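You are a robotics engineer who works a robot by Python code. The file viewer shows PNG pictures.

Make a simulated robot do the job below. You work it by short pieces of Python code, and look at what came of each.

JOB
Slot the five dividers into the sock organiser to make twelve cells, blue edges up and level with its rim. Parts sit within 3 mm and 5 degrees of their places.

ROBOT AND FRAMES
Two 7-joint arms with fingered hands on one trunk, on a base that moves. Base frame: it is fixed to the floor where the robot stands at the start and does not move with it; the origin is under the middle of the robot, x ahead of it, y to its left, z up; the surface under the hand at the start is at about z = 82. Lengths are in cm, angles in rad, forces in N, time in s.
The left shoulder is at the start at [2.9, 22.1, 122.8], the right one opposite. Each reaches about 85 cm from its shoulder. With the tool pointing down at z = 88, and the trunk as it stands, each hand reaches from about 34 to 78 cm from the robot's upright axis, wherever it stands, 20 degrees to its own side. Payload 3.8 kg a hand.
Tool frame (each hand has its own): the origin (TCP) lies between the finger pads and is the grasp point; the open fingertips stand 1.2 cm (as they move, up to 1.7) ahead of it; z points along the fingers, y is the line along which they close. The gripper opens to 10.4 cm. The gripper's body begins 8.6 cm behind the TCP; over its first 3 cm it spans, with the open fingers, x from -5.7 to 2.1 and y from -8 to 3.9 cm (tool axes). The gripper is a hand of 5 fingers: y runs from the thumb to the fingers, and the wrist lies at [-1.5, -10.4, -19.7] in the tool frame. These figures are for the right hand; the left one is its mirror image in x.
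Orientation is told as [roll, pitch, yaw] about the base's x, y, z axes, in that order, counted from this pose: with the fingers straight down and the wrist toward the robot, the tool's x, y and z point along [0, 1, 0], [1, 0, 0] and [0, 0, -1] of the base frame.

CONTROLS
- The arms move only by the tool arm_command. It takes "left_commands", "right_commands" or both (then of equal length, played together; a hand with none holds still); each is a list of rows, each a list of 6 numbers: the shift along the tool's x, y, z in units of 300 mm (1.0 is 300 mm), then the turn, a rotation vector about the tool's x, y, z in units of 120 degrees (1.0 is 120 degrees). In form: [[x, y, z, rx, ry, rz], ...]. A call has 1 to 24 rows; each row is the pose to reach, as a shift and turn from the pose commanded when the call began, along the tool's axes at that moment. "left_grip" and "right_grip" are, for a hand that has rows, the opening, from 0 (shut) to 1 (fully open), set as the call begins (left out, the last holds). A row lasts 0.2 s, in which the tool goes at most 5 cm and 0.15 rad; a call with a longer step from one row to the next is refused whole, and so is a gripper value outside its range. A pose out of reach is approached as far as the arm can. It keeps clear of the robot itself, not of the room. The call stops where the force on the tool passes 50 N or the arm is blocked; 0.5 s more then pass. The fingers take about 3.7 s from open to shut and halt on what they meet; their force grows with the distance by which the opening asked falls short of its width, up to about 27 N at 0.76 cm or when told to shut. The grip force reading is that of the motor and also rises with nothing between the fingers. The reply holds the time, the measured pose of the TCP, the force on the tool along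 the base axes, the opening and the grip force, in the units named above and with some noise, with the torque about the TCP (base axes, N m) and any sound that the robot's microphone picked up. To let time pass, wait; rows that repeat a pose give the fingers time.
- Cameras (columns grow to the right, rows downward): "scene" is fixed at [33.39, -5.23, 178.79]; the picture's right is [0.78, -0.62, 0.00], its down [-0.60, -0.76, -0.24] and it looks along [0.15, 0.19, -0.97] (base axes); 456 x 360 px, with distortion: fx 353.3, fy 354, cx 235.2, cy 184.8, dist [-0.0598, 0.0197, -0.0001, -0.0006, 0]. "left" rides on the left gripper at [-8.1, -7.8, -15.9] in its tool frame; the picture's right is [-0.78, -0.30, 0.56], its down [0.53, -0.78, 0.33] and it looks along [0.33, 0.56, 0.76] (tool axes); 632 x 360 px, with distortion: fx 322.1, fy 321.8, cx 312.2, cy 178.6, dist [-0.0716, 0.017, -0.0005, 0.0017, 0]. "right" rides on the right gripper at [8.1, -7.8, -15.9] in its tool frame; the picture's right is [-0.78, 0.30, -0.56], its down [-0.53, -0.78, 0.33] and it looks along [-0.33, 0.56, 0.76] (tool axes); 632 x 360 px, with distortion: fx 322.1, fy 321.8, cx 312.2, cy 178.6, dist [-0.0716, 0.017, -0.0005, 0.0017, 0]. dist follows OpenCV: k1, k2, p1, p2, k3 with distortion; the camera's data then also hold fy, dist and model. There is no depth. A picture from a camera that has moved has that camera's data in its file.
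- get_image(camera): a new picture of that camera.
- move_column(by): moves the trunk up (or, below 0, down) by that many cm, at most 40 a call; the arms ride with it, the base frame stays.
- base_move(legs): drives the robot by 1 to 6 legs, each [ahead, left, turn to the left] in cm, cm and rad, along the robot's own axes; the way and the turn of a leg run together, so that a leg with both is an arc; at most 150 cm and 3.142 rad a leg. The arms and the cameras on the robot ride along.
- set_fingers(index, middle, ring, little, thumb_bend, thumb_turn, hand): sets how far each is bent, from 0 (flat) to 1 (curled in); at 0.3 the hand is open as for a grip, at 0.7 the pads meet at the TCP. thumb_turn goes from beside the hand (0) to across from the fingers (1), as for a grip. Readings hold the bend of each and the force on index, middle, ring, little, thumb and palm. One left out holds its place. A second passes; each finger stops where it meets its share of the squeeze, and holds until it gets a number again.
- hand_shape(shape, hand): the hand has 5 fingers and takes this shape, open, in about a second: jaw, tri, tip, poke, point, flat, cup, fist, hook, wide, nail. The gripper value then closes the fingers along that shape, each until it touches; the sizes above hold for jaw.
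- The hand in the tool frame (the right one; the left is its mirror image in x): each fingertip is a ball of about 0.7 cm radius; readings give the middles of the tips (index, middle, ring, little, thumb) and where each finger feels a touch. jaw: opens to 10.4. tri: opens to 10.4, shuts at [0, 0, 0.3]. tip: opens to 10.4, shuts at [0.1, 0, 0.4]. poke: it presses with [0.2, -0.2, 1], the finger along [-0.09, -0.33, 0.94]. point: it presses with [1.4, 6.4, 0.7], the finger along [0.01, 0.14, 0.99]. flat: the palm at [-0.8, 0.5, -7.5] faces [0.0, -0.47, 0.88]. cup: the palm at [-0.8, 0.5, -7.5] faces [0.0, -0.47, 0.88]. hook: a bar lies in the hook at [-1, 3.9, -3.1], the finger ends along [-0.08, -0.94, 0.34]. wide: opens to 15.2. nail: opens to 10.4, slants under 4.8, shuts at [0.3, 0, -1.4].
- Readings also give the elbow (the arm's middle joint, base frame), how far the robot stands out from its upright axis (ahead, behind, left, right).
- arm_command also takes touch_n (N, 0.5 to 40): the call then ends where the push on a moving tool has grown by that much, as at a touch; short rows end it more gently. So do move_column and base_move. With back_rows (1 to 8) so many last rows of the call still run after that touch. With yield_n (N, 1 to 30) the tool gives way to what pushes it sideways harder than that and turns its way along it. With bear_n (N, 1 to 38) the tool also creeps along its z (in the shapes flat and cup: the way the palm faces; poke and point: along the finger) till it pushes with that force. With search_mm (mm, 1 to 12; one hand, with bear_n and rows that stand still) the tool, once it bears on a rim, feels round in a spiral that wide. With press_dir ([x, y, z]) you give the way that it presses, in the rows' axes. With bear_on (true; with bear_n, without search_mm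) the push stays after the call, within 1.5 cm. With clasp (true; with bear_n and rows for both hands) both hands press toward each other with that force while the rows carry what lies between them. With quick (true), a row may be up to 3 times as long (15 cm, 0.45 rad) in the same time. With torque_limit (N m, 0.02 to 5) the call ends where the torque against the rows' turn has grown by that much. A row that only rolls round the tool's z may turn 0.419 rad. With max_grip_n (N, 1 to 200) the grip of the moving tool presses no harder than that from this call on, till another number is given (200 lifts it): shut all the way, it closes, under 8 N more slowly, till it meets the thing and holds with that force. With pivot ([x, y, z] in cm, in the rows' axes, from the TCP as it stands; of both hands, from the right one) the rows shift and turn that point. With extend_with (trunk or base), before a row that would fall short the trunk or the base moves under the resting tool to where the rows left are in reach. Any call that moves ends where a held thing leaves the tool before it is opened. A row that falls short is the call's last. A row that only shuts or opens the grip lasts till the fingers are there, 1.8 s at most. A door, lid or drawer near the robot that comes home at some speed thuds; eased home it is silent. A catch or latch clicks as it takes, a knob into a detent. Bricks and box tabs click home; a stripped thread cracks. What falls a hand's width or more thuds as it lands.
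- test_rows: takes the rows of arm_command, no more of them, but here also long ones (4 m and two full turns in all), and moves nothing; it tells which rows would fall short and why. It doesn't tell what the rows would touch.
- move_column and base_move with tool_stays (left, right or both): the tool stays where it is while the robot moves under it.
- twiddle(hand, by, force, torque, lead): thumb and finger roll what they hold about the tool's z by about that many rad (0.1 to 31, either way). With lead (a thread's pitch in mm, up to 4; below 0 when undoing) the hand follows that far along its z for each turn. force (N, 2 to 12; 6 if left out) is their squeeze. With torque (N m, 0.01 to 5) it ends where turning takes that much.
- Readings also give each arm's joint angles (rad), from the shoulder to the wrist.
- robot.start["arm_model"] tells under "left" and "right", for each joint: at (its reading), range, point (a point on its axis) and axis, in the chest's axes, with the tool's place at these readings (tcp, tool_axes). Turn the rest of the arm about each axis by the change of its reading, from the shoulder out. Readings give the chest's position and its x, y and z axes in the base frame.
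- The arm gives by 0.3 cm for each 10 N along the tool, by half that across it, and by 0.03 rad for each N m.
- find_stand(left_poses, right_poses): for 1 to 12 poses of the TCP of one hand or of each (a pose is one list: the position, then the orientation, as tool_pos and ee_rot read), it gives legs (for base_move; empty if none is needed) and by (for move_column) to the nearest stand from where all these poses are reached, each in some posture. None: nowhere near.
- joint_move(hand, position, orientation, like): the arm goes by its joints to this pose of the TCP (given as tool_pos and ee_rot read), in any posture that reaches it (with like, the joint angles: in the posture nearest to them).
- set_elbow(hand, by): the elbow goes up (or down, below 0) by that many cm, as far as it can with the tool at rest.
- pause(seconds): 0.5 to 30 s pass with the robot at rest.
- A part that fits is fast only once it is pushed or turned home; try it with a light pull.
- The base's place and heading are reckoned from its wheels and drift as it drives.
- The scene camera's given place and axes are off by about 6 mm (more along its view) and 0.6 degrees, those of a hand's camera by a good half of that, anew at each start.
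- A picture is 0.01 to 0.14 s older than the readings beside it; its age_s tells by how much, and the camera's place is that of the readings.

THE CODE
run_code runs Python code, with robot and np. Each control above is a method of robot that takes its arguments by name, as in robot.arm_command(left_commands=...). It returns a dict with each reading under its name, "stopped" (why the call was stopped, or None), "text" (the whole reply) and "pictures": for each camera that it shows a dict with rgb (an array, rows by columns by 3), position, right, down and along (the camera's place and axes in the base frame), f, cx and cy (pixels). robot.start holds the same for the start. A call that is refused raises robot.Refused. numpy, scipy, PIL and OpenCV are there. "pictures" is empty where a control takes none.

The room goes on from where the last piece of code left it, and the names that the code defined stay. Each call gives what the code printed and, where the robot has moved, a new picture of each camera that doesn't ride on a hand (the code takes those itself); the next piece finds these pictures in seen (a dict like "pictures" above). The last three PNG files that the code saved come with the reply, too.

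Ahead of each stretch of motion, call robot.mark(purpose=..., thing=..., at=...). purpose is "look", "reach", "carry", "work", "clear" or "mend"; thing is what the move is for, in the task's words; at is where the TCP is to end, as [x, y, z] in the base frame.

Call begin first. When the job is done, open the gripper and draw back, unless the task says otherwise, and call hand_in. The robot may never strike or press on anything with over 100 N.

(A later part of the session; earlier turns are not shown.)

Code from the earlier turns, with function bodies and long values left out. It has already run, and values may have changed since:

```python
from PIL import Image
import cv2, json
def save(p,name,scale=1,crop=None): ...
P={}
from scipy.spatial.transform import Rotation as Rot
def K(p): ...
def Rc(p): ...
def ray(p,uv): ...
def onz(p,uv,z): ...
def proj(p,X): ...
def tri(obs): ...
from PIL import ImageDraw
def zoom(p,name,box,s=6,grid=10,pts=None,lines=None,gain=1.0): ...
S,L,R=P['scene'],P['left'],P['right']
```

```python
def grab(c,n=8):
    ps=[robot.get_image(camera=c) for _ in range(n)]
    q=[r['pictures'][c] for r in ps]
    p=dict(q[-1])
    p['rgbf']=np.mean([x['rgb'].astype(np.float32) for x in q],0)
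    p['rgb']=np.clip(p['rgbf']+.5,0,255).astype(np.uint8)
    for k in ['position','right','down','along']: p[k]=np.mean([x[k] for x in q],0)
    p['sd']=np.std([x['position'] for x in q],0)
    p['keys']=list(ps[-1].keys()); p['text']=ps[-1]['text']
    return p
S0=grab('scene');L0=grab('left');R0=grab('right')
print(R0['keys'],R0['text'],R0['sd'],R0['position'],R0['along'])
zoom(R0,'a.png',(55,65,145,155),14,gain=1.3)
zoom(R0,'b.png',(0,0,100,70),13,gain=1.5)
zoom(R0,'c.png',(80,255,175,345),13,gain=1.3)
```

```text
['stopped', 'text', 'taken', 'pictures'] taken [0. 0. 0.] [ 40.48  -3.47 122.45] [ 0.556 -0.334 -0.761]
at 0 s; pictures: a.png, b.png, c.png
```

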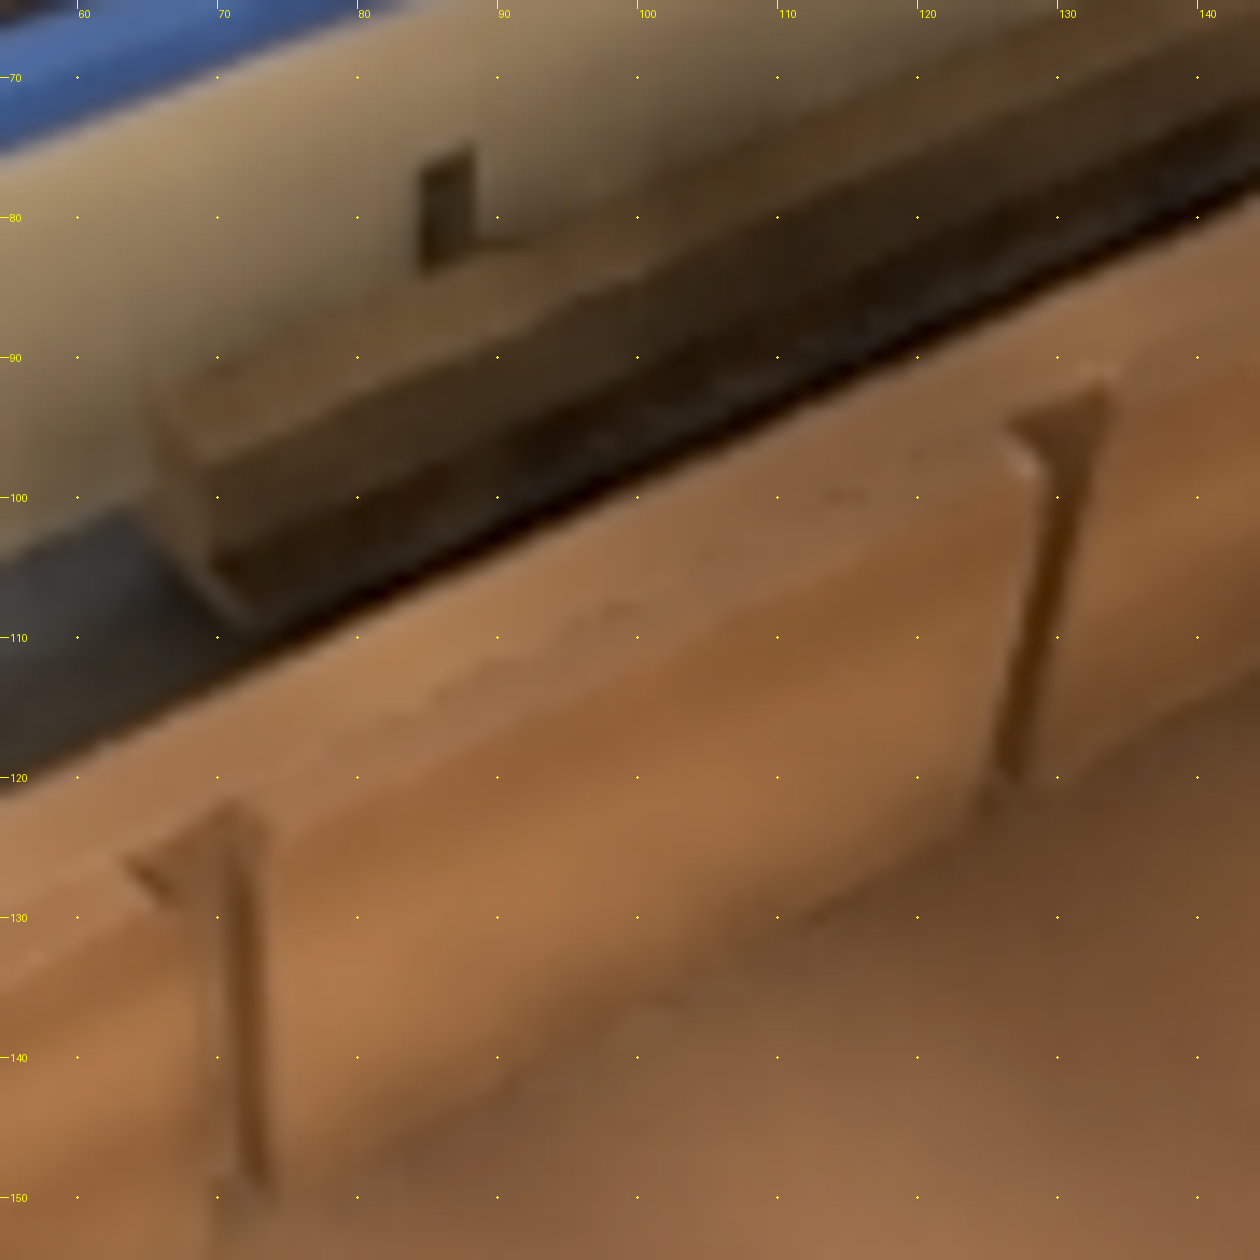

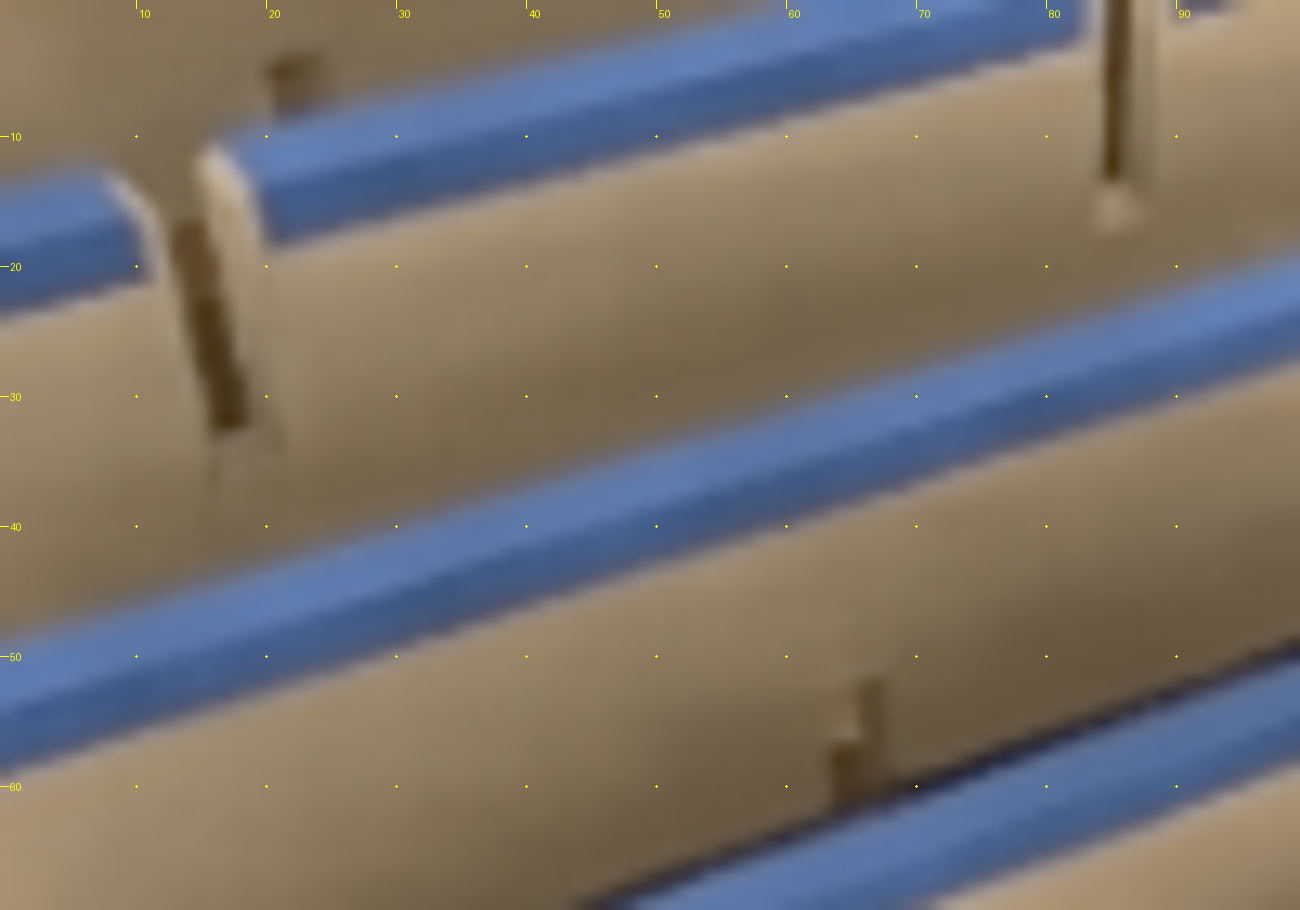

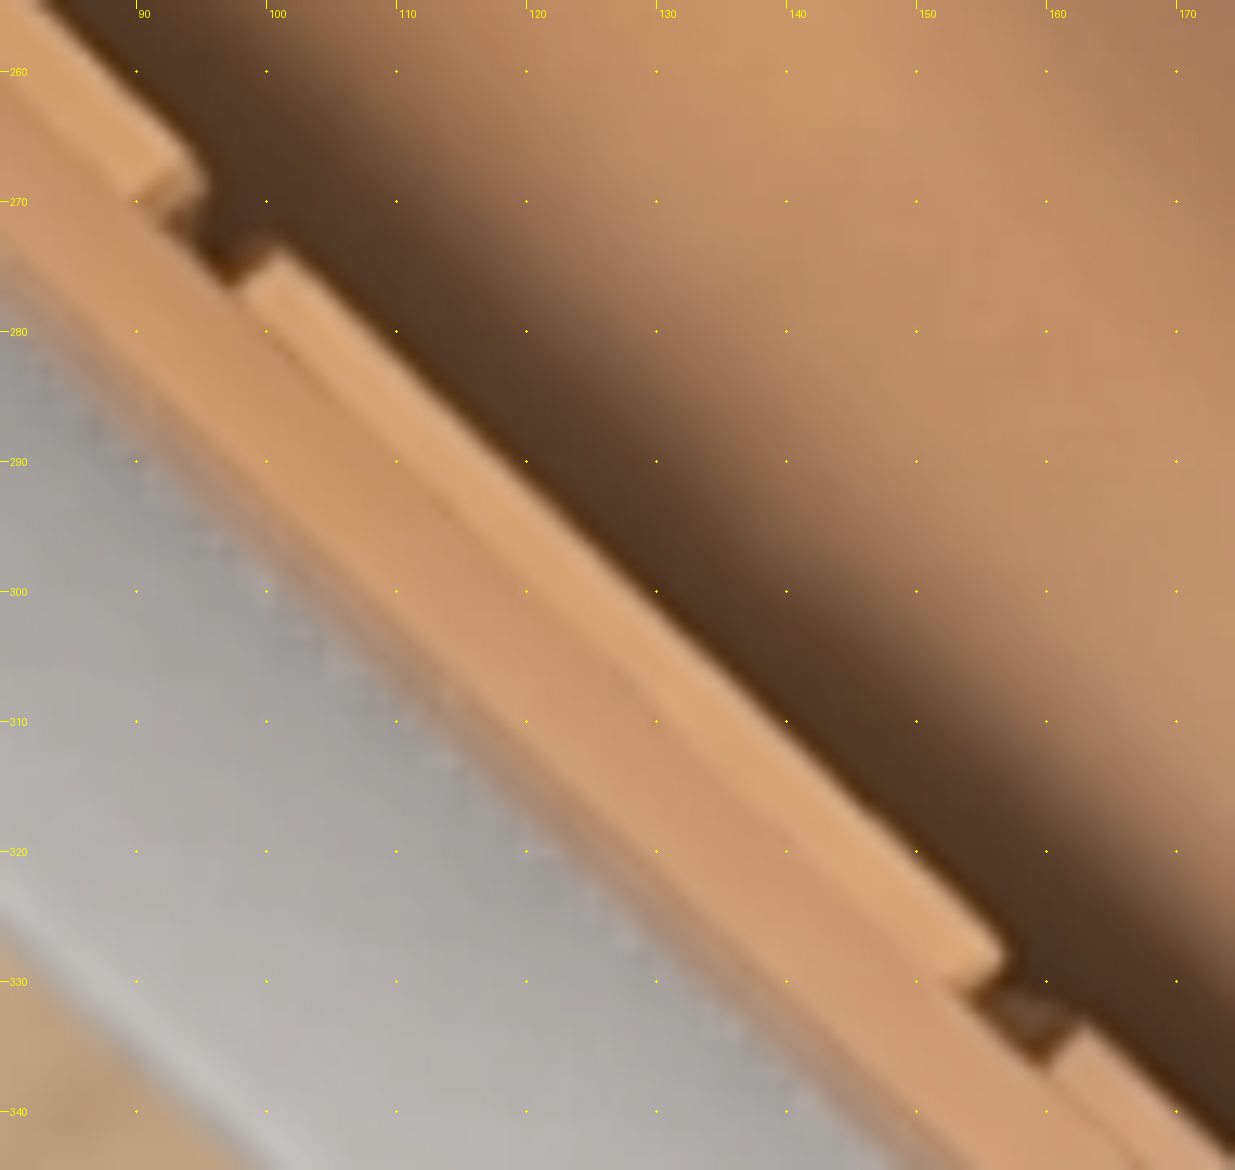

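```python
def ortho(p,O,a,b,ra,rb,s=40,gain=1.3,grid=1):
    # picture right = a, picture up = b
    A=np.arange(ra[0],ra[1],1/s);B=np.arange(rb[1],rb[0],-1/s)
    AA,BB=np.meshgrid(A,B)
    X=np.array(O)+AA[...,None]*np.array(a)+BB[...,None]*np.array(b)
    c=(X-p['position'])@Rc(p).T
    x=c[...,0]/c[...,2];y=c[...,1]/c[...,2];r2=x*x+y*y;k1,k2,p1,p2,k3=p['dist']
    g=1+k1*r2+k2*r2*r2
    u=p['f']*(x*g+2*p1*x*y+p2*(r2+2*x*x))+p['cx'];v=p['fy']*(y*g+p1*(r2+2*y*y)+2*p2*x*y)+p['cy']
    o=cv2.remap(p.get('rgbf',p['rgb'].astype(np.float32)),u.astype(np.float32),v.astype(np.float32),cv2.INTER_CUBIC)
    o=(np.clip(o/255,0,1)**(1/gain)*255).astype(np.uint8)
    im=Image.fromarray(o);d=ImageDraw.Draw(im)
    if grid:
      for i in np.arange(np.ceil(ra[0]/grid)*grid,ra[1],grid):
        x=(i-ra[0])*s; d.text((x+2,2),'%g'%round(i,2),fill='yellow'); d.line([x,0,x,6],fill='yellow')
        for j in np.arange(np.ceil(rb[0]/grid)*grid,rb[1],grid):
            y=(rb[1]-j)*s; d.point([(x,y),(x+1,y),(x-1,y),(x,y+1),(x,y-1)],fill='yellow')
      for j in np.arange(np.ceil(rb[0]/grid)*grid,rb[1],grid):
        d.text((2,(rb[1]-j)*s-5),'%g'%round(j,2),fill='yellow')
    return im
th=np.radians(-18.0)
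U=np.array([np.cos(th),np.sin(th),0]);V=np.array([-np.sin(th),np.cos(th),0]);Z=np.array([0,0,1.])
O=np.array([52.7,-6.7,89.5])
ortho(R0,O,U,V,(-13,19),(-16,28),30).save('a.png')
ortho(S0,O,U,V,(-18,30),(-18,48),20).save('b.png')
ortho(L0,O,U,V,(-18,18),(5,45),30).save('c.png')
```

```text
at 0 s; pictures: a.png, b.png, c.png
```

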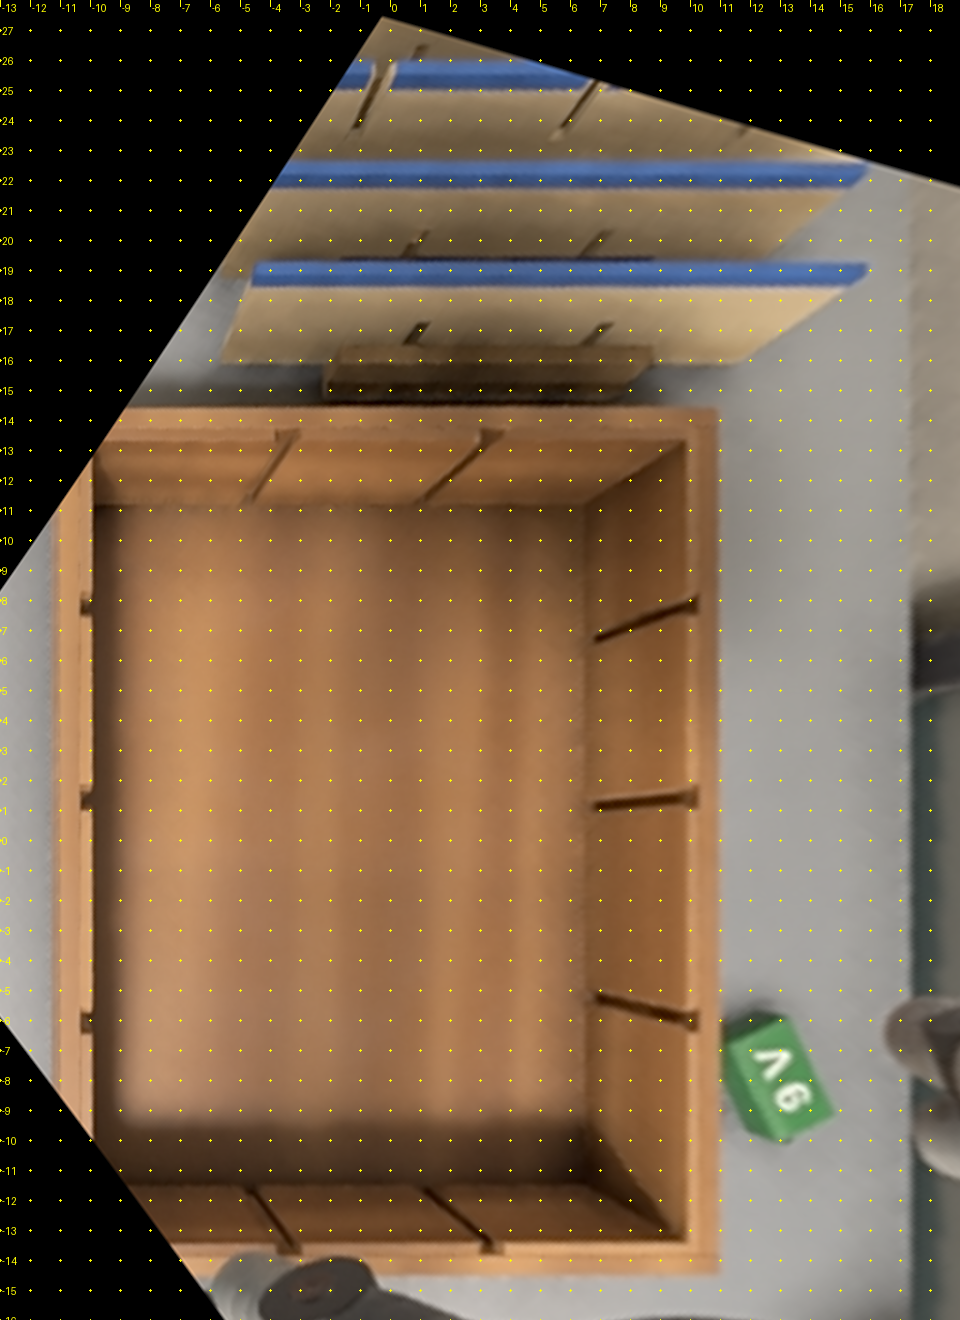

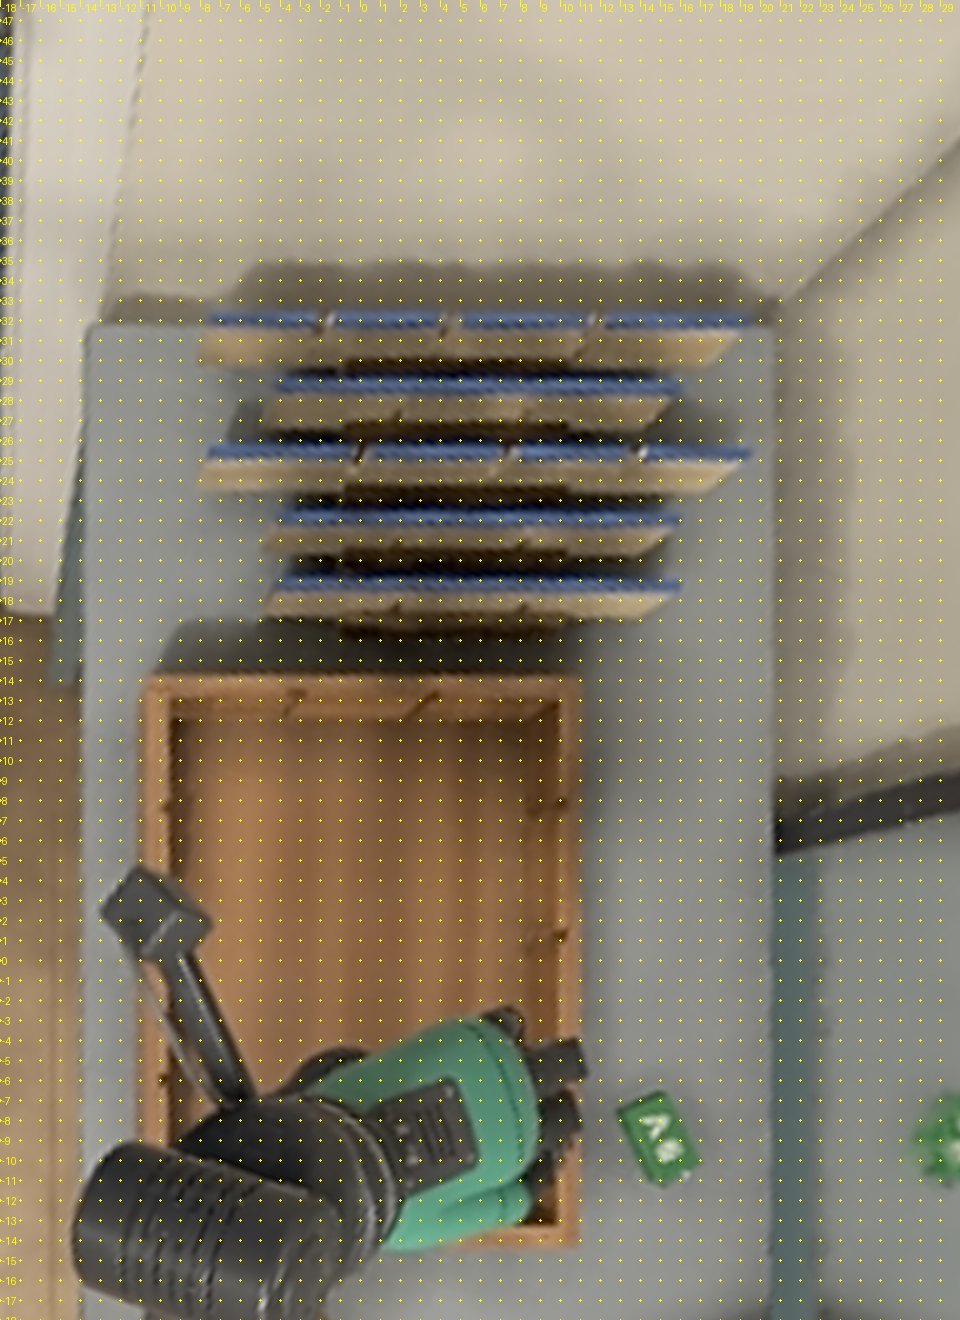

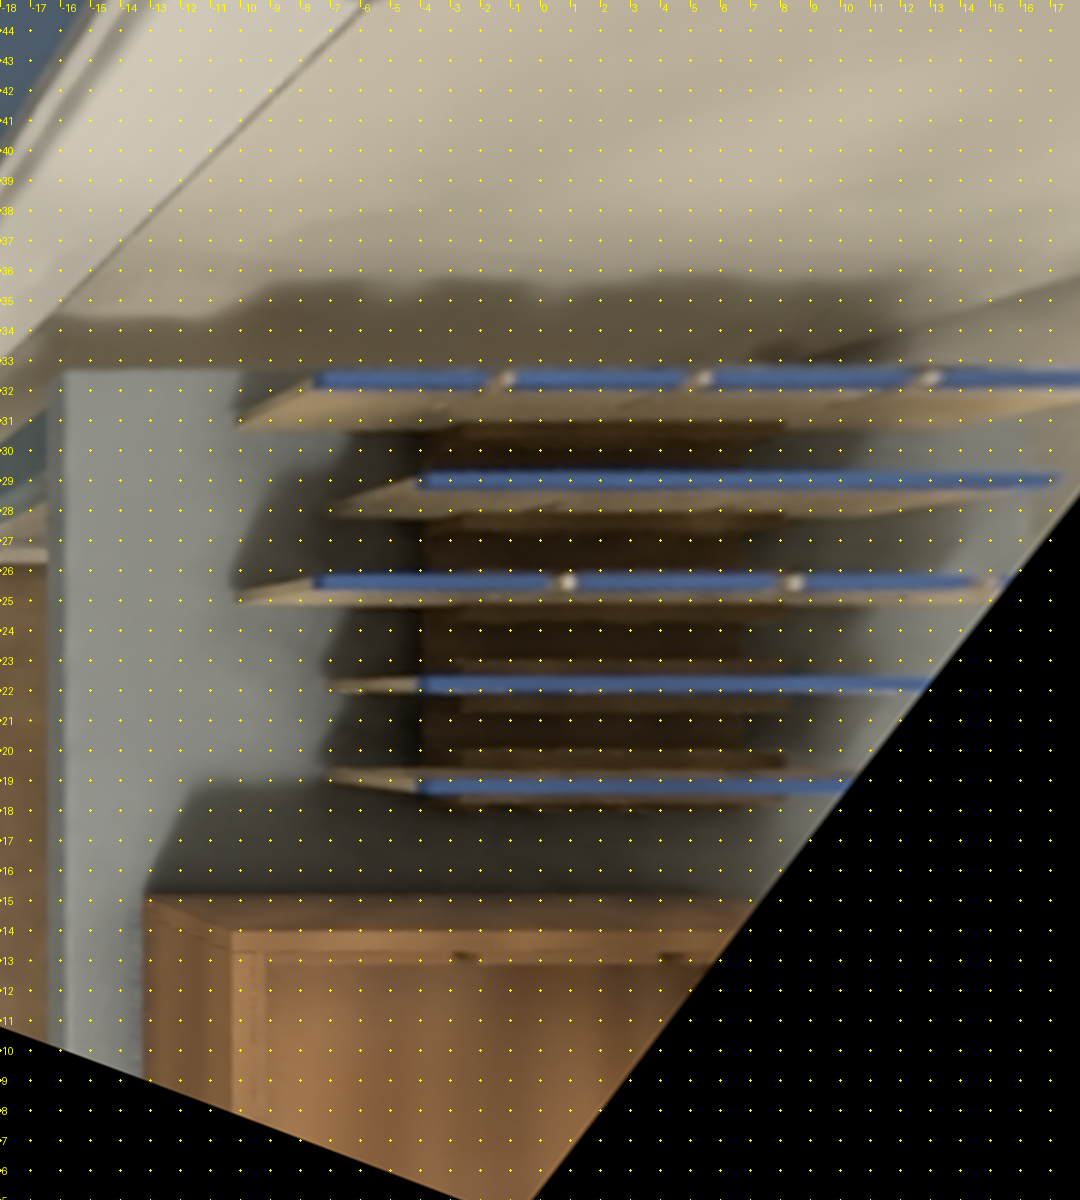

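```python
B=np.array([U,V,Z])
def tob(X): 
    X=np.array(X,float); return (X-np.array([O[0],O[1],0]))@B.T
def fromb(x): return np.array(x,float)@B+np.array([O[0],O[1],0])
print('floor pts (trim bottom, door bottom, base front)');print(tob(onz(S0,[(622/3,562/3),(655/3,560/3),(610/3,560/3),(200/3,708/3)],0)))
print('left cam floor',tob(onz(L0,[(936/2,553/2),(932/2,500/2),(905/2,400/2)],0)))
print('base rim z=25',onz(S0,[(490/3,715/3),(570/3,750/3),(640/3,840/3),(690/3,930/3),(695/3,1000/3),(400/3,775/3)],25))
print('table corners',tob(onz(S0,[(624/3,403/3),(968/3,288/3),(870/3,1070/3)],82)))
print('table corners L',tob(onz(L0,[(798/2,392/2)],82)))
# vertical lines: trim edge
def vline(p,uvs):
    d=ray(p,uvs)[:,:2]; d/=np.linalg.norm(d,axis=1)[:,None]; return p['position'][:2],d.mean(0),d
o1,d1,dd=vline(S0,[(552/3,0),(600/3,270/3)]);print(dd)
o2,d2,dd=vline(L0,[(160/2,0),(750/2,400/2)]);print(dd)
t=np.linalg.solve(np.c_[d1,-d2],o2-o1);print('trim edge',tob(np.r_[o1+t[0]*d1,0]))
o1,d1,dd=vline(S0,[(1100/3,0),(975/3,260/3)]);print(dd)
print([tob(np.r_[o1+t*d1,0]) for t in (55,60,65,70)])
print('handle',tri([(S0,(470/3,355/3)),(L0,(668/2,510/2))]))
print('robot',tob([0,0,0]),'lelbow',tob([11.35,41.73,102]),'lhand',tob([38.6,31.2,110]))
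zoom(S0,'a.png',(0,160,260,360),5,grid=20,gain=1.8)
zoom(S0,'b.png',(256,200,456,360),6,grid=20,gain=1.3)
```

```text
floor pts (trim bottom, door bottom, base front)
[[-17.638  40.275   0.   ]
 [-12.152  38.618   0.   ]
 [-19.473  41.336   0.   ]
 [-93.428  41.245   0.   ]]
left cam floor [[-16.176  39.509   0.   ]
 [ -7.007  38.202   0.   ]
 [ 12.483  38.845   0.   ]]
base rim z=25 [[ 17.541  24.952  25.   ]
 [ 23.661  13.79   25.   ]
 [ 23.905  -2.342  25.   ]
 [ 21.933 -16.234  25.   ]
 [ 16.792 -23.878  25.   ]
 [  2.361  26.019  25.   ]]
table corners [[-12.746  34.663  82.   ]
 [ 23.901  34.351  82.   ]
 [-13.134 -29.511  82.   ]]
table corners L [[-12.645  34.753  82.   ]]
[[0.459 0.888]
 [0.455 0.891]]
[[0.896 0.445]
 [0.899 0.438]]
trim edge [-11.744  39.222   0.   ]
[[0.907 0.421]
 [0.907 0.421]]
[array([21.461, 32.881,  0.   ]), array([25.123, 36.285,  0.   ]), array([28.785, 39.69 ,  0.   ]), array([32.447, 43.094,  0.   ])]
handle (array([ 40.638,  34.158, 101.461]), [array([-0.5, -0.9]), array([ 2.6, -0.6])])
robot [-52.191  -9.913   0.   ] lelbow [-54.292  33.282 102.   ] lhand [-25.122  31.688 110.   ]
at 0 s; pictures: a.png, b.png
```

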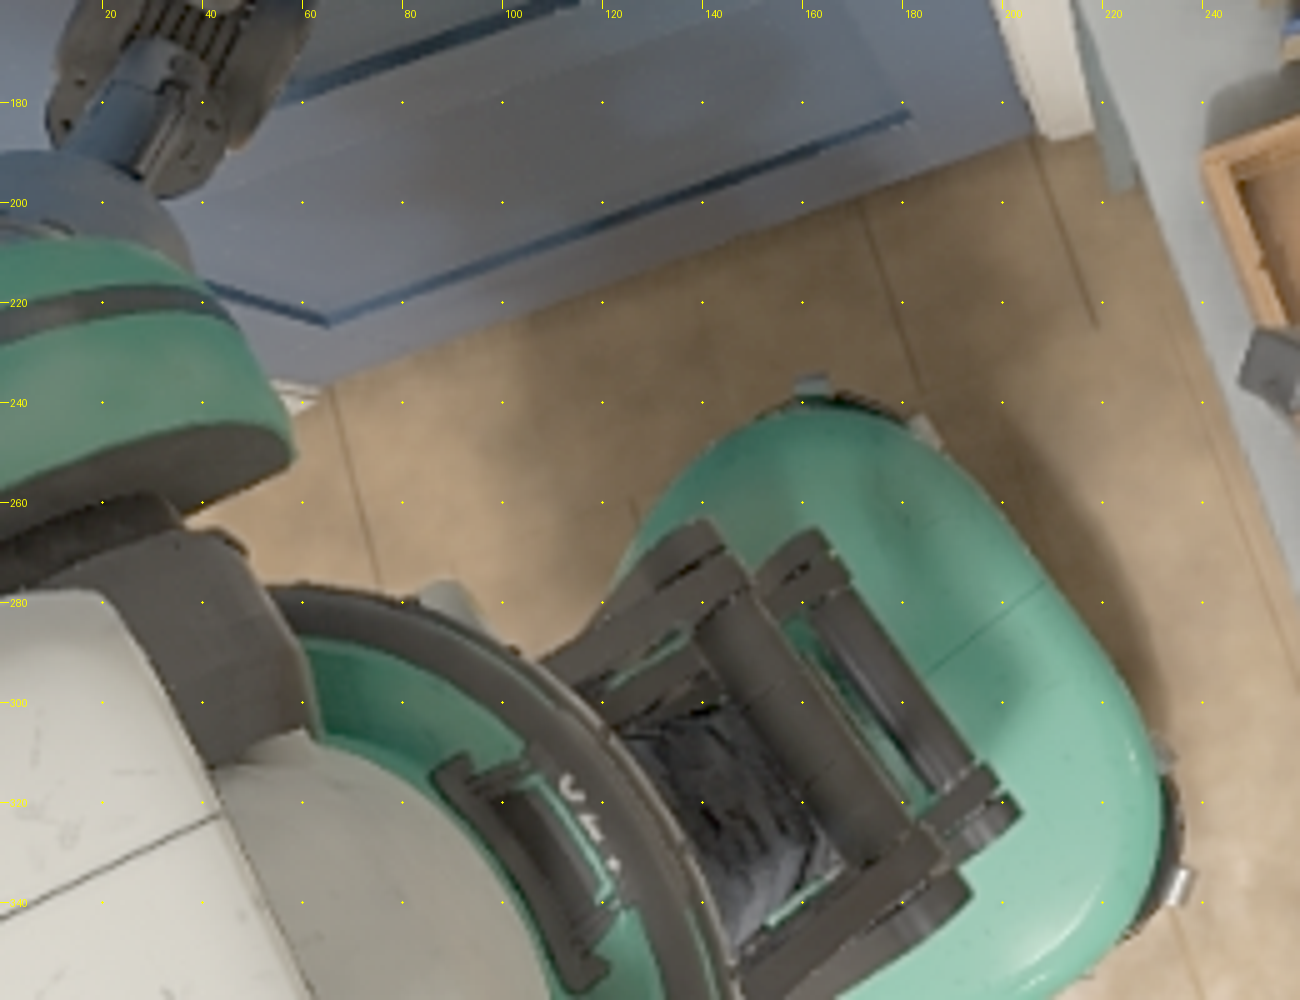

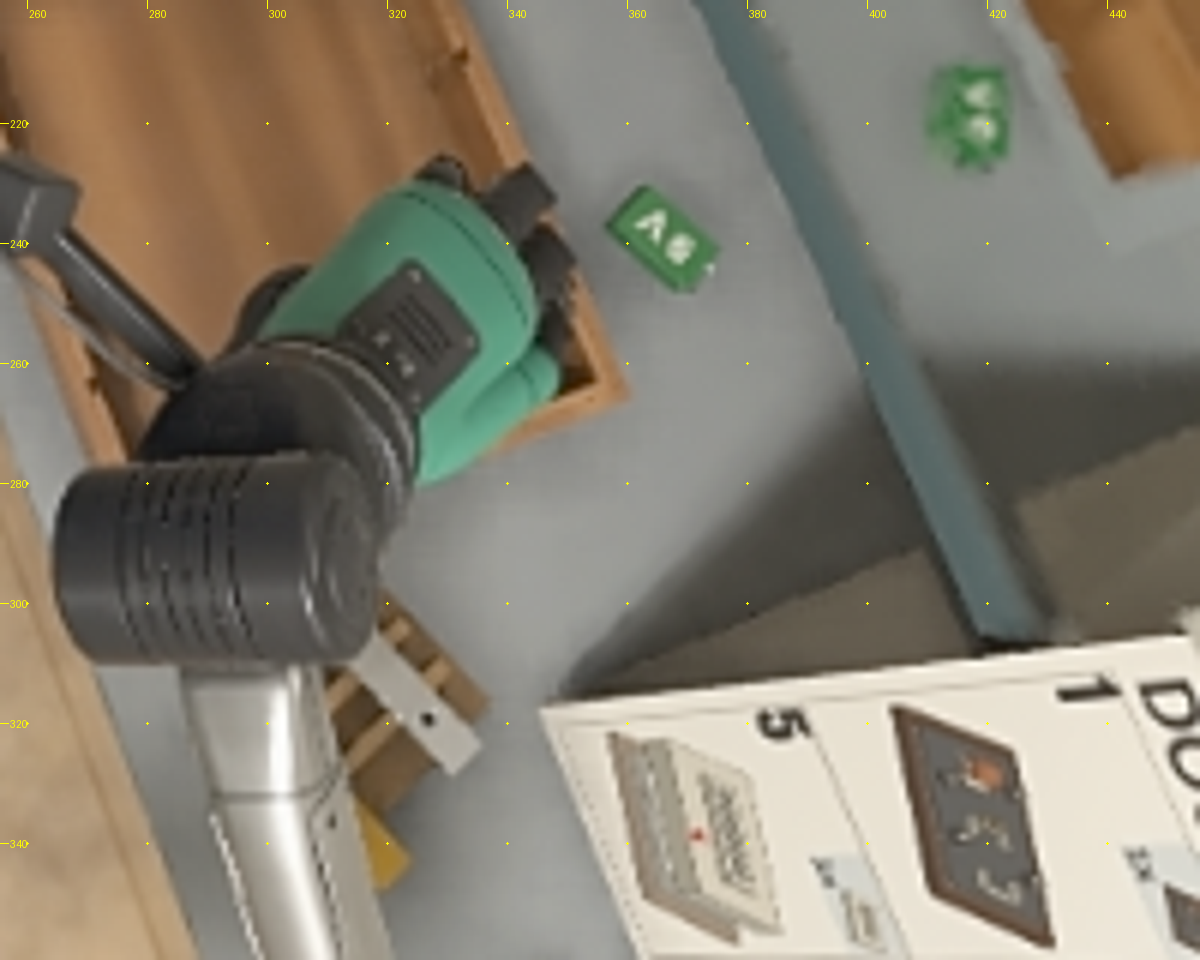

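```python
AM=robot.start['arm_model']
R00=np.array([[0,1,0],[1,0,0],[0,0,-1.]]).T
def rpy2R(r): return Rot.from_euler('xyz',r).as_matrix()@R00
def R2rpy(Rm): return Rot.from_matrix(Rm@R00.T).as_euler('xyz')
def rv(v): return cv2.Rodrigues(np.array(v,float))[0]
def fk(side,q):
    m=AM[side];Rm=np.eye(3);t=np.zeros(3);pts=[];ax=[]
    for i in range(7):
        p=np.array(m['point'][i]);a=np.array(m['axis'][i]);a=a/np.linalg.norm(a)
        pts.append(Rm@p+t);ax.append(Rm@a)
        Ri=rv(a*(q[i]-m['at'][i]));t=t+Rm@(p-Ri@p);Rm=Rm@Ri
    return Rm@np.array(m['tcp'])+t,Rm@np.array(m['tool_axes']).T,np.array(pts),np.array(ax)
def ik(side,p,Rt,q0,w=0.02,it=60):
    lo,hi=np.array(AM[side]['range']).T;q=np.array(q0,float)
    for _ in range(it):
        t,Rm,pts,ax=fk(side,q)
        e=np.r_[(p-t)/30,Rot.from_matrix(Rt@Rm.T).as_rotvec()]
        J=np.r_[np.cross(ax,t-pts).T/30,ax.T]
        Jp=J.T@np.linalg.inv(J@J.T+1e-4*np.eye(6))
        g=np.exp(-(q-lo)*3)-np.exp(-(hi-q)*3)
        dq=Jp@e+(np.eye(7)-Jp@J)@g*0.3
        n=np.abs(dq).max()
        q=np.clip(q+dq*min(1,0.3/n),lo,hi)
        if n<2e-3: break
    return q,np.linalg.norm(e),np.minimum(q-lo,hi-q).min(),pts
def Rpsi(d): return rpy2R([0,0,th+np.radians(d)])
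CA=np.array(robot.start['chest axes']).T
def chest(u,v,h,dz):
    Rz=rv([0,0,th+np.radians(h)]);return fromb([u,v,0])+Rz@np.array([-1.0,0.2,123+dz]),Rz@CA
seq=[('D5',[5.8,32.3,88.3],90),('D5up',[5.8,32.3,97],90),('p5up',[3.4,0,97],0),('p5',[3.4,0,88.3],0),('D3',[5.8,25.7,88.3],90),('p3up',[-3.4,0,97],180),('p3',[-3.4,0,88.3],180),('D1',[5.8,19,88.3],90),('s3up',[0,-6,97],90),('s3',[0,-6,88.3],90),('s1',[0,7.85,88.3],90)]
def tryst(side,st,verbose=True):
    cp,cR=chest(*st);q=np.array(AM[side]['at']);t,Rm,_,_=fk(side,q)
    pp=tob(cp+cR@t);ps=st[2];worst=9
    for n,x,psi in seq:
        x=np.array(x,float)
        for s in np.linspace(0,1,6)[1:]:
            q,e,m,pts=ik(side,cR.T@(fromb(pp+(x-pp)*s)-cp),cR.T@Rpsi(ps+(psi-ps)*s),q,it=60 if s==1 else 8)
        pp,ps=x,psi;worst=min(worst,m if e<.01 else -e)
        if verbose: print('  ',n,q.round(2),'err %.3f margin %.2f'%(e,m),'elbow',tob(cp+cR@pts[3]).round(0))
    return worst
for st in [(-42,-18,0,14),(-40,-16,18,14),(-40,-16,18,0)]:
    print(st,tryst('left',st))
print(robot.find_stand(left_poses=[list(fromb(x))+list(R2rpy(Rpsi(p))) for n,x,p in seq])['text'])
print(robot.find_stand(right_poses=[list(fromb(x))+list(R2rpy(Rpsi(p))) for n,x,p in seq])['text'])
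```

```text
D5 [ 0.49  0.74 -0.55  1.18  0.21 -1.45  1.79] err 0.000 margin 0.56 elbow [-27.  23. 117.]
   D5up [ 0.8   1.06 -1.01  1.42  0.61 -1.55  1.95] err 0.000 margin 0.46 elbow [-27.  28. 126.]
   p5up [ 0.82  1.   -1.28  2.03  0.39 -1.1   1.22] err 0.001 margin 0.48 elbow [-26.  27. 124.]
   p5 [ 0.65  0.88 -1.26  1.81  0.22 -0.95  1.25] err 0.000 margin 0.71 elbow [-27.  25. 120.]
   D3 [ 0.72  0.84 -1.05  1.29  0.47 -1.51  2.08] err 0.000 margin 0.50 elbow [-25.  24. 121.]
   p3up [ 0.61 -0.4   0.57  1.54 -1.2  -2.01  2.55] err 0.752 margin 0.00 elbow [-23.  -6. 114.]
   p3 [ 0.55 -0.4   0.59  1.22 -0.89 -2.01  2.81] err 0.299 margin 0.00 elbow [-24.  -6. 114.]
   D1 [ 0.34  0.23 -0.14  1.35 -0.39 -1.64  1.62] err 0.000 margin 0.37 elbow [-29.  10. 110.]
   s3up [ 0.23 -0.3  -0.35  1.61 -0.9  -2.    1.66] err 0.000 margin 0.00 elbow [-32.  -5. 110.]
   s3 [ 0.26 -0.15 -0.45  1.38 -0.65 -1.89  1.92] err 0.000 margin 0.12 elbow [-31.  -1. 109.]
   s1 [ 0.16  0.06 -0.24  1.59 -0.57 -1.79  1.71] err 0.000 margin 0.22 elbow [-33.   5. 108.]
(-42, -18, 0, 14) -0.7520456874100838
   D5 [ 0.84  0.39 -0.93  0.9   0.19 -1.4   1.76] err 0.000 margin 0.61 elbow [-27.  21. 118.]
   D5up [ 1.11  0.62 -1.32  1.19  0.58 -1.55  1.89] err 0.000 margin 0.46 elbow [-27.  27. 125.]
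   p5up [ 1.    0.6  -1.46  1.84  0.43 -1.11  1.09] err 0.000 margin 0.67 elbow [-29.  26. 122.]
   p5 [ 0.78  0.51 -1.39  1.62  0.26 -0.96  1.04] err 0.000 margin 0.89 elbow [-30.  23. 117.]
   D3 [ 0.89  0.39 -1.15  1.02  0.32 -1.5   1.94] err 0.000 margin 0.51 elbow [-26.  21. 119.]
   p3up [ 0.54 -0.4   0.11  1.23 -0.83 -2.01  2.82] err 0.657 margin 0.00 elbow [-26.   0. 114.]
   p3 [ 0.58 -0.4   0.19  0.89 -0.65 -2.01  3.  ] err 0.332 margin 0.00 elbow [-26.   1. 115.]
   D1 [ 0.72  0.21 -0.87  1.08 -0.   -1.63  1.88] err 0.000 margin 0.38 elbow [-27.  16. 115.]
   s3up [ 1.36 -0.05 -1.87  1.35  1.11 -1.83  2.74] err 0.000 margin 0.17 elbow [-16.  11. 128.]
   s3 [ 0.98 -0.09 -1.65  1.09  0.63 -1.82  2.56] err 0.000 margin 0.19 elbow [-21.   8. 119.]
   s1 [ 1.03  0.29 -1.64  1.35  0.62 -1.74  2.47] err 0.000 margin 0.27 elbow [-23.  19. 120.]
(-40, -16, 18, 14) -0.6570864798261025
   D5 [ 1.27  0.69 -1.44  1.3   0.71 -1.61  1.92] err 0.000 margin 0.40 elbow [-27.  29. 114.]
   D5up [ 1.64  0.74 -1.75  1.4   1.   -1.64  1.95] err 0.000 margin 0.37 elbow [-27.  30. 122.]
   p5up [ 1.47  0.66 -1.58  2.03  0.82 -1.23  1.17] err 0.000 margin 0.48 elbow [-26.  29. 119.]
   p5 [ 1.17  0.64 -1.51  1.94  0.56 -1.18  1.13] err 0.000 margin 0.58 elbow [-27.  27. 112.]
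   D3 [ 1.44  0.62 -1.71  1.4   0.89 -1.63  2.13] err 0.000 margin 0.38 elbow [-25.  28. 117.]
   p3up [ 2.17 -0.08 -2.53  1.38  2.82 -1.49  3.  ] err 0.539 margin 0.00 elbow [-18.  10. 136.]
   p3 [ 1.95 -0.1  -2.55  1.29  2.71 -1.39  3.  ] err 0.554 margin 0.00 elbow [-16.  10. 129.]
   D1 [ 1.54  0.49 -1.86  1.44  1.03 -1.65  2.3 ] err 0.000 margin 0.36 elbow [-22.  25. 119.]
   s3up [ 1.94 -0.08 -2.03  1.55  1.68 -1.72  2.77] err 0.000 margin 0.23 elbow [-16.  10. 130.]
   s3 [ 1.62 -0.07 -1.99  1.45  1.39 -1.76  2.8 ] err 0.000 margin 0.20 elbow [-15.  11. 121.]
   s1 [ 1.63  0.34 -1.99  1.68  1.2  -1.72  2.65] err 0.000 margin 0.28 elbow [-19.  22. 121.]
(-40, -16, 18, 0) -0.5542553221040394
legs: [[15.0, -15.0, 0.0]]
by: 0.0
legs: [[15.0, 15.0, 0.0]]
by: -10.0
at 0 s; pictures: scene
```

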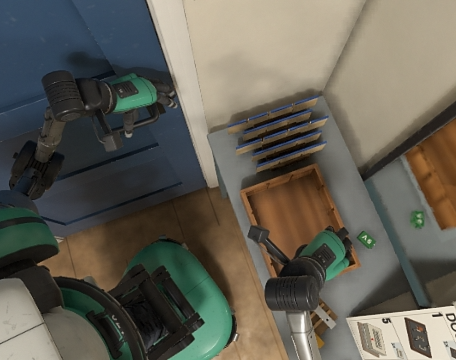

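```python
import time, itertools
def Rg(psi,lam):
    # lam>0: at psi=90 the wrist leans toward the robot
    return Rpsi(psi)@rv([0,-np.radians(lam),0])
print(B@Rg(90,30))
def run(side,st,q0,sq,verbose=False):
    cp,cR=chest(*st);q=np.array(q0);worst=9;pp=None
    for n,x,psi,lam in sq:
        x=np.array(x,float)
        if pp is None: pp,ps,pl=x,psi,lam
        for s in np.linspace(0,1,5)[1:]:
            q,e,m,pts=ik(side,cR.T@(fromb(pp+(x-pp)*s)-cp),cR.T@Rg(ps+(psi-ps)*s,pl+(lam-pl)*s),q,it=30 if s==1 else 6)
        pp,ps,pl=x,psi,lam;worst=min(worst,m if e<.01 else -e)
        if verbose: print('  ',n,q.round(2),'err %.3f margin %.2f'%(e,m),'elbow',tob(cp+cR@pts[3]).round(0),'wrist',tob(cp+cR@pts[5]).round(0))
    return worst
t0=time.time();res=[]
for v,h,dz,lam in itertools.product([-10,-20,-30],[0,18,35],[0,14],[-25,0,25,40]):
    sq=[('D3',[5.8,25.7,88.3],90,lam),('p3up',[-3.4,0,96],180,lam),('p3',[-3.4,0,88.3],180,lam)]
    res.append((run('left',(-40,v,h,dz),[.5,.6,-.5,1.2,.2,-1.4,1.8],sq),'left',v,h,dz,lam))
print(time.time()-t0)
for r in sorted(res)[::-1][:12]: print(r)
res=[]
for v,h,dz,lam in itertools.product([-10,-5],[18,30],[-8,0,10],[0,20,30]):
    sq=[('D5',[5.8,32.3,88.3],90,lam),('p5up',[3.4,0,96],0,lam),('p5',[3.4,0,88.3],0,lam),('D3',[5.8,25.7,88.3],90,lam),('p3up',[-3.4,0,96],180,lam),('p3',[-3.4,0,88.3],180,lam),('s3up',[0,-6,96],90,lam)]
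    res.append((run('right',(-39,v,h,dz),[1.2,.2,-1,.8,.2,-.7,0],sq),'right',v,h,dz,lam))
for r in sorted(res)[::-1][:20]: print(r)
print(run('left',(-41,-16,10,5),[.5,.6,-.5,1.2,.2,-1.4,1.8],[('D3',[5.8,25.7,88.3],90,0),('a',[0,5,97],0,0),('a',[-3.4,0,97],-90,0),('p3up',[-3.4,0,96],-180,0),('p3',[-3.4,0,88.3],-180,0)],True))
```

```text
[[-0.866  0.     0.5  ]
 [-0.     1.    -0.   ]
 [-0.5    0.    -0.866]]
1.9013676643371582
(np.float64(-0.1626938540211239), 'left', -30, 0, 14, 40)
(np.float64(-0.22836556446067555), 'left', -30, 0, 14, 25)
(np.float64(-0.2623605298875867), 'left', -30, 18, 14, 25)
(np.float64(-0.26364540640584466), 'left', -20, 18, 0, -25)
(np.float64(-0.2681470653385753), 'left', -30, 35, 0, -25)
(np.float64(-0.2873025772385859), 'left', -30, 18, 14, 0)
(np.float64(-0.3138168461670332), 'left', -30, 0, 0, -25)
(np.float64(-0.32950522589644365), 'left', -20, 35, 14, -25)
(np.float64(-0.33890213639741873), 'left', -10, 0, 14, -25)
(np.float64(-0.3397949203391183), 'left', -20, 35, 14, 0)
(np.float64(-0.3441642172738633), 'left', -30, 18, 14, 40)
(np.float64(-0.35691504553750925), 'left', -10, 35, 14, -25)
(np.float64(0.2723046789027257), 'right', -5, 30, 10, 0)
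(np.float64(0.20446482434989846), 'right', -5, 18, -8, 0)
(np.float64(0.1794308323122169), 'right', -10, 30, 0, 0)
(np.float64(0.14924980329765658), 'right', -10, 30, -8, 0)
(np.float64(0.12590154127979858), 'right', -5, 30, 0, 0)
(np.float64(0.12422113268371571), 'right', -10, 30, 10, 20)
(np.float64(0.11623235342510885), 'right', -5, 18, 0, 0)
(np.float64(0.1049208376830999), 'right', -5, 18, 10, 30)
(np.float64(0.09454400001403007), 'right', -5, 30, -8, 0)
(np.float64(0.09178900576912219), 'right', -5, 18, 10, 20)
(np.float64(0.05846849934866594), 'right', -5, 18, 0, 20)
(np.float64(0.045773570076209524), 'right', -10, 18, -8, 20)
(np.float64(0.0382023223812924), 'right', -5, 30, 10, 30)
(np.float64(0.017820866060815455), 'right', -5, 18, -8, 20)
(np.float64(0.006386342070883844), 'right', -10, 18, 0, 30)
(np.float64(-0.011081339772169694), 'right', -10, 18, -8, 30)
(np.float64(-0.013946585745827592), 'right', -5, 30, 10, 20)
(np.float64(-0.05255731127260305), 'right', -10, 30, 0, 20)
(np.float64(-0.05480445564843833), 'right', -5, 18, 0, 30)
(np.float64(-0.086582504685292), 'right', -10, 30, 10, 30)
   D3 [ 0.87  0.68 -1.01  1.41  0.41 -1.75  1.95] err 0.000 margin 0.26 elbow [-27.  26. 112.] wrist [  4.  15. 108.]
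   a [ 0.99  1.01 -1.25  2.21  0.61 -1.23  1.06] err 0.001 margin 0.31 elbow [-31.  32. 118.] wrist [-10.   7. 117.]
   a [ 1.14  0.91 -1.3   1.87  1.76 -1.12 -0.95] err 0.000 margin 0.65 elbow [-28.  31. 119.] wrist [ -2.  10. 117.]
   p3up [ 1.56  0.41 -1.82  1.41  2.02 -1.73 -2.33] err 0.000 margin 0.28 elbow [-16.  20. 125.] wrist [  7.  -1. 116.]
   p3 [ 1.4   0.35 -1.82  1.27  1.9  -1.66 -2.4 ] err 0.000 margin 0.34 elbow [-16.  18. 120.] wrist [  7.  -1. 108.]
0.25545348086092523
at 0 s; pictures: none, as the robot has not moved
```

```python
def mkrows(p0,Rm0,poses):
    return [list(np.r_[Rm0.T@(p-p0)/30,Rot.from_matrix(Rm0.T@Rm).as_rotvec()/np.radians(120)]) for p,Rm in poses]
pL=np.array(robot.start['left_tool_pos']);RL=rpy2R(robot.start['left_ee_rot'])
pR=np.array(robot.start['right_tool_pos']);RR=rpy2R(robot.start['right_ee_rot'])
def rel(st,x,psi):
    u,v,h,dz=st;Rz=rv([0,0,th+np.radians(h)])
    return Rz.T@(fromb(x)-fromb([u,v,dz])),Rz.T@Rpsi(psi)
sq=[([5.8,25.7,96],90),([5.8,25.7,88.3],90),([5.8,25.7,97],90),([2,10,98],10),([-2,3,98],-60),([-3.4,0,98],-120),([-3.4,0,96],-180),([-3.4,0,88.3],-180),([-3.4,0,94],-180),([-2,3,95],-90),([2,10,96],0),([5.8,32.3,94],90),([5.8,32.3,88.3],90),([5.8,32.3,97],90),([0,-6,96],90),([0,-6,88.3],90),([3.4,0,96],0),([3.4,0,88.3],0)]
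for st in [(-41,-18,10,0),(-41,-18,10,8),(-41,-18,10,14),(-41,-22,0,12),(-43,-22,0,10),(-39,-20,18,10)]:
    r=robot.test_rows(left_commands=mkrows(pL,RL,[rel(st,*s) for s in sq]))
    print(st,r['text'])
```

```text
(-41, -18, 10, 0) left hand would fall short: row 7, 8, 9, 10 (row 7: joint 6, 7 at its end (1 is at the shoulder); short by 0.5 cm and 1.326 rad; another posture of the arm reaches the last pose; with extend_with the robot looks for a place from which the rows are in reach)
left fingertips at the last pose, as now bent (base frame): [[52.4, 8.4, 88.1], [52.8, 10.1, 88.0], [53.2, 11.7, 88.4], [53.2, 13.3, 90.3], [41.0, 11.1, 88.2]]
(-41, -18, 10, 8) left hand would fall short: row 7, 8, 9, 10, 15, 16 (row 7: the arm would meet the robot's body; short by 0.7 cm and 1.71 rad; another posture of the arm reaches the last pose; with extend_with the robot looks for a place from which the rows are in reach)
left fingertips at the last pose, as now bent (base frame): [[52.4, 8.4, 80.1], [52.8, 10.1, 80.0], [53.2, 11.7, 80.4], [53.2, 13.2, 82.3], [41.0, 11.0, 80.2]]
(-41, -18, 10, 14) left hand would fall short: row 7, 8, 9, 10, 15 (row 7: the arm would meet the robot's body; short by 0.6 cm and 1.466 rad; another posture of the arm reaches the last pose; with extend_with the robot looks for a place from which the rows are in reach)
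left fingertips at the last pose, as now bent (base frame): [[52.4, 8.4, 74.1], [52.8, 10.0, 74.0], [53.2, 11.7, 74.4], [53.2, 13.2, 76.3], [41.0, 11.0, 74.2]]
(-41, -22, 0, 12) left hand would fall short: row 7, 8, 9, 10 (row 7: the arm would meet the robot's body; short by 0.6 cm and 1.571 rad; another posture of the arm reaches the last pose; with extend_with the robot looks for a place from which the rows are in reach)
left fingertips at the last pose, as now bent (base frame): [[50.2, 21.4, 76.1], [50.3, 23.1, 76.0], [50.4, 24.8, 76.4], [50.1, 26.3, 78.3], [38.5, 22.0, 76.2]]
(-43, -22, 0, 10) left hand would fall short: row 7, 8, 9, 10, 15 (row 7: the arm would meet the robot's body; short by 0.6 cm and 1.466 rad; another posture of the arm reaches the last pose; with extend_with the robot looks for a place from which the rows are in reach)
left fingertips at the last pose, as now bent (base frame): [[52.2, 21.4, 78.1], [52.3, 23.1, 78.0], [52.4, 24.8, 78.4], [52.1, 26.3, 80.3], [40.5, 22.0, 78.2]]
(-39, -20, 18, 10) left hand would fall short: row 7, 8, 9, 10, 15, 16 (row 7: the arm would meet the robot's body; short by 0.6 cm and 1.606 rad; another posture of the arm reaches the last pose; with extend_with the robot looks for a place from which the rows are in reach)
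left fingertips at the last pose, as now bent (base frame): [[51.8, 3.5, 78.1], [52.4, 5.1, 78.0], [53.1, 6.7, 78.4], [53.2, 8.2, 80.3], [40.9, 7.7, 78.2]]
at 0 s; pictures: scene
```

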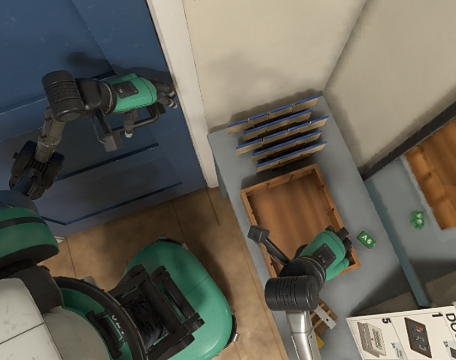

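```python
def mkrows(p0,Rm0,poses):
    out=[];last=np.zeros(3)
    for p,Rm in poses:
        w=Rot.from_matrix(Rm0.T@Rm).as_rotvec();n=np.linalg.norm(w)
        if n>1e-6:
            w2=w*(1-2*np.pi/n)
            if np.linalg.norm(w2-last)<np.linalg.norm(w-last): w=w2
        last=w
        out.append([float(a) for a in np.r_[Rm0.T@(p-p0)/30,w/np.radians(120)]])
    return out
for st in [(-41,-18,10,0),(-41,-18,10,8),(-41,-18,10,14),(-41,-22,0,12),(-43,-22,0,10),(-39,-20,18,10),(-41,-15,0,5),(-41,-15,-10,5)]:
    r=robot.test_rows(left_commands=mkrows(pL,RL,[rel(st,*s) for s in sq]),right_commands=mkrows(pR,RR,[(np.array([38,-35,110.]),RR)]*len(sq)))
    print(st,r['text'].split('left fingertips')[0])
print({k:v for k,v in r.items() if k!='text'})
```

```text
(-41, -18, 10, 0) every row is in reach

(-41, -18, 10, 8) every row is in reach

(-41, -18, 10, 14) every row is in reach

(-41, -22, 0, 12) every row is in reach

(-43, -22, 0, 10) every row is in reach

(-39, -20, 18, 10) every row is in reach

(-41, -15, 0, 5) every row is in reach

(-41, -15, -10, 5) left hand would fall short: row 8, 11, 12, 13, 14, 15, 16, 17, 18 (row 8: joint 1, 2 at its end (1 is at the shoulder); short by 2.4 cm and 0.0 rad; another posture of the arm reaches the last pose; with extend_with the robot looks for a place from which the rows are in reach)

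{'stopped': None, 'left hand would fall short': 'row 8, 11, 12, 13, 14, 15, 16, 17, 18 (row 8: joint 1, 2 at its end (1 is at the shoulder); short by 2.4 cm and 0.0 rad; another posture of the arm reaches the last pose; with extend_with the robot looks for a place from which the rows are in reach)', 'left fingertips at the last pose, as now bent (base frame)': [[46.9, 22.9, 83.1], [46.8, 24.6, 83.0], [46.6, 26.3, 83.4], [46.0, 27.7, 85.3], [35.3, 21.5, 83.2]], 'right fingertips at the last pose, as now bent (base frame)': [[43.7, -34.3, 109.8], [43.8, -36.0, 109.7], [43.8, -37.7, 110.1], [43.6, -39.2, 112.0], [32.0, -34.9, 109.9]], 'pictures': {}}
at 0 s; pictures: scene
```

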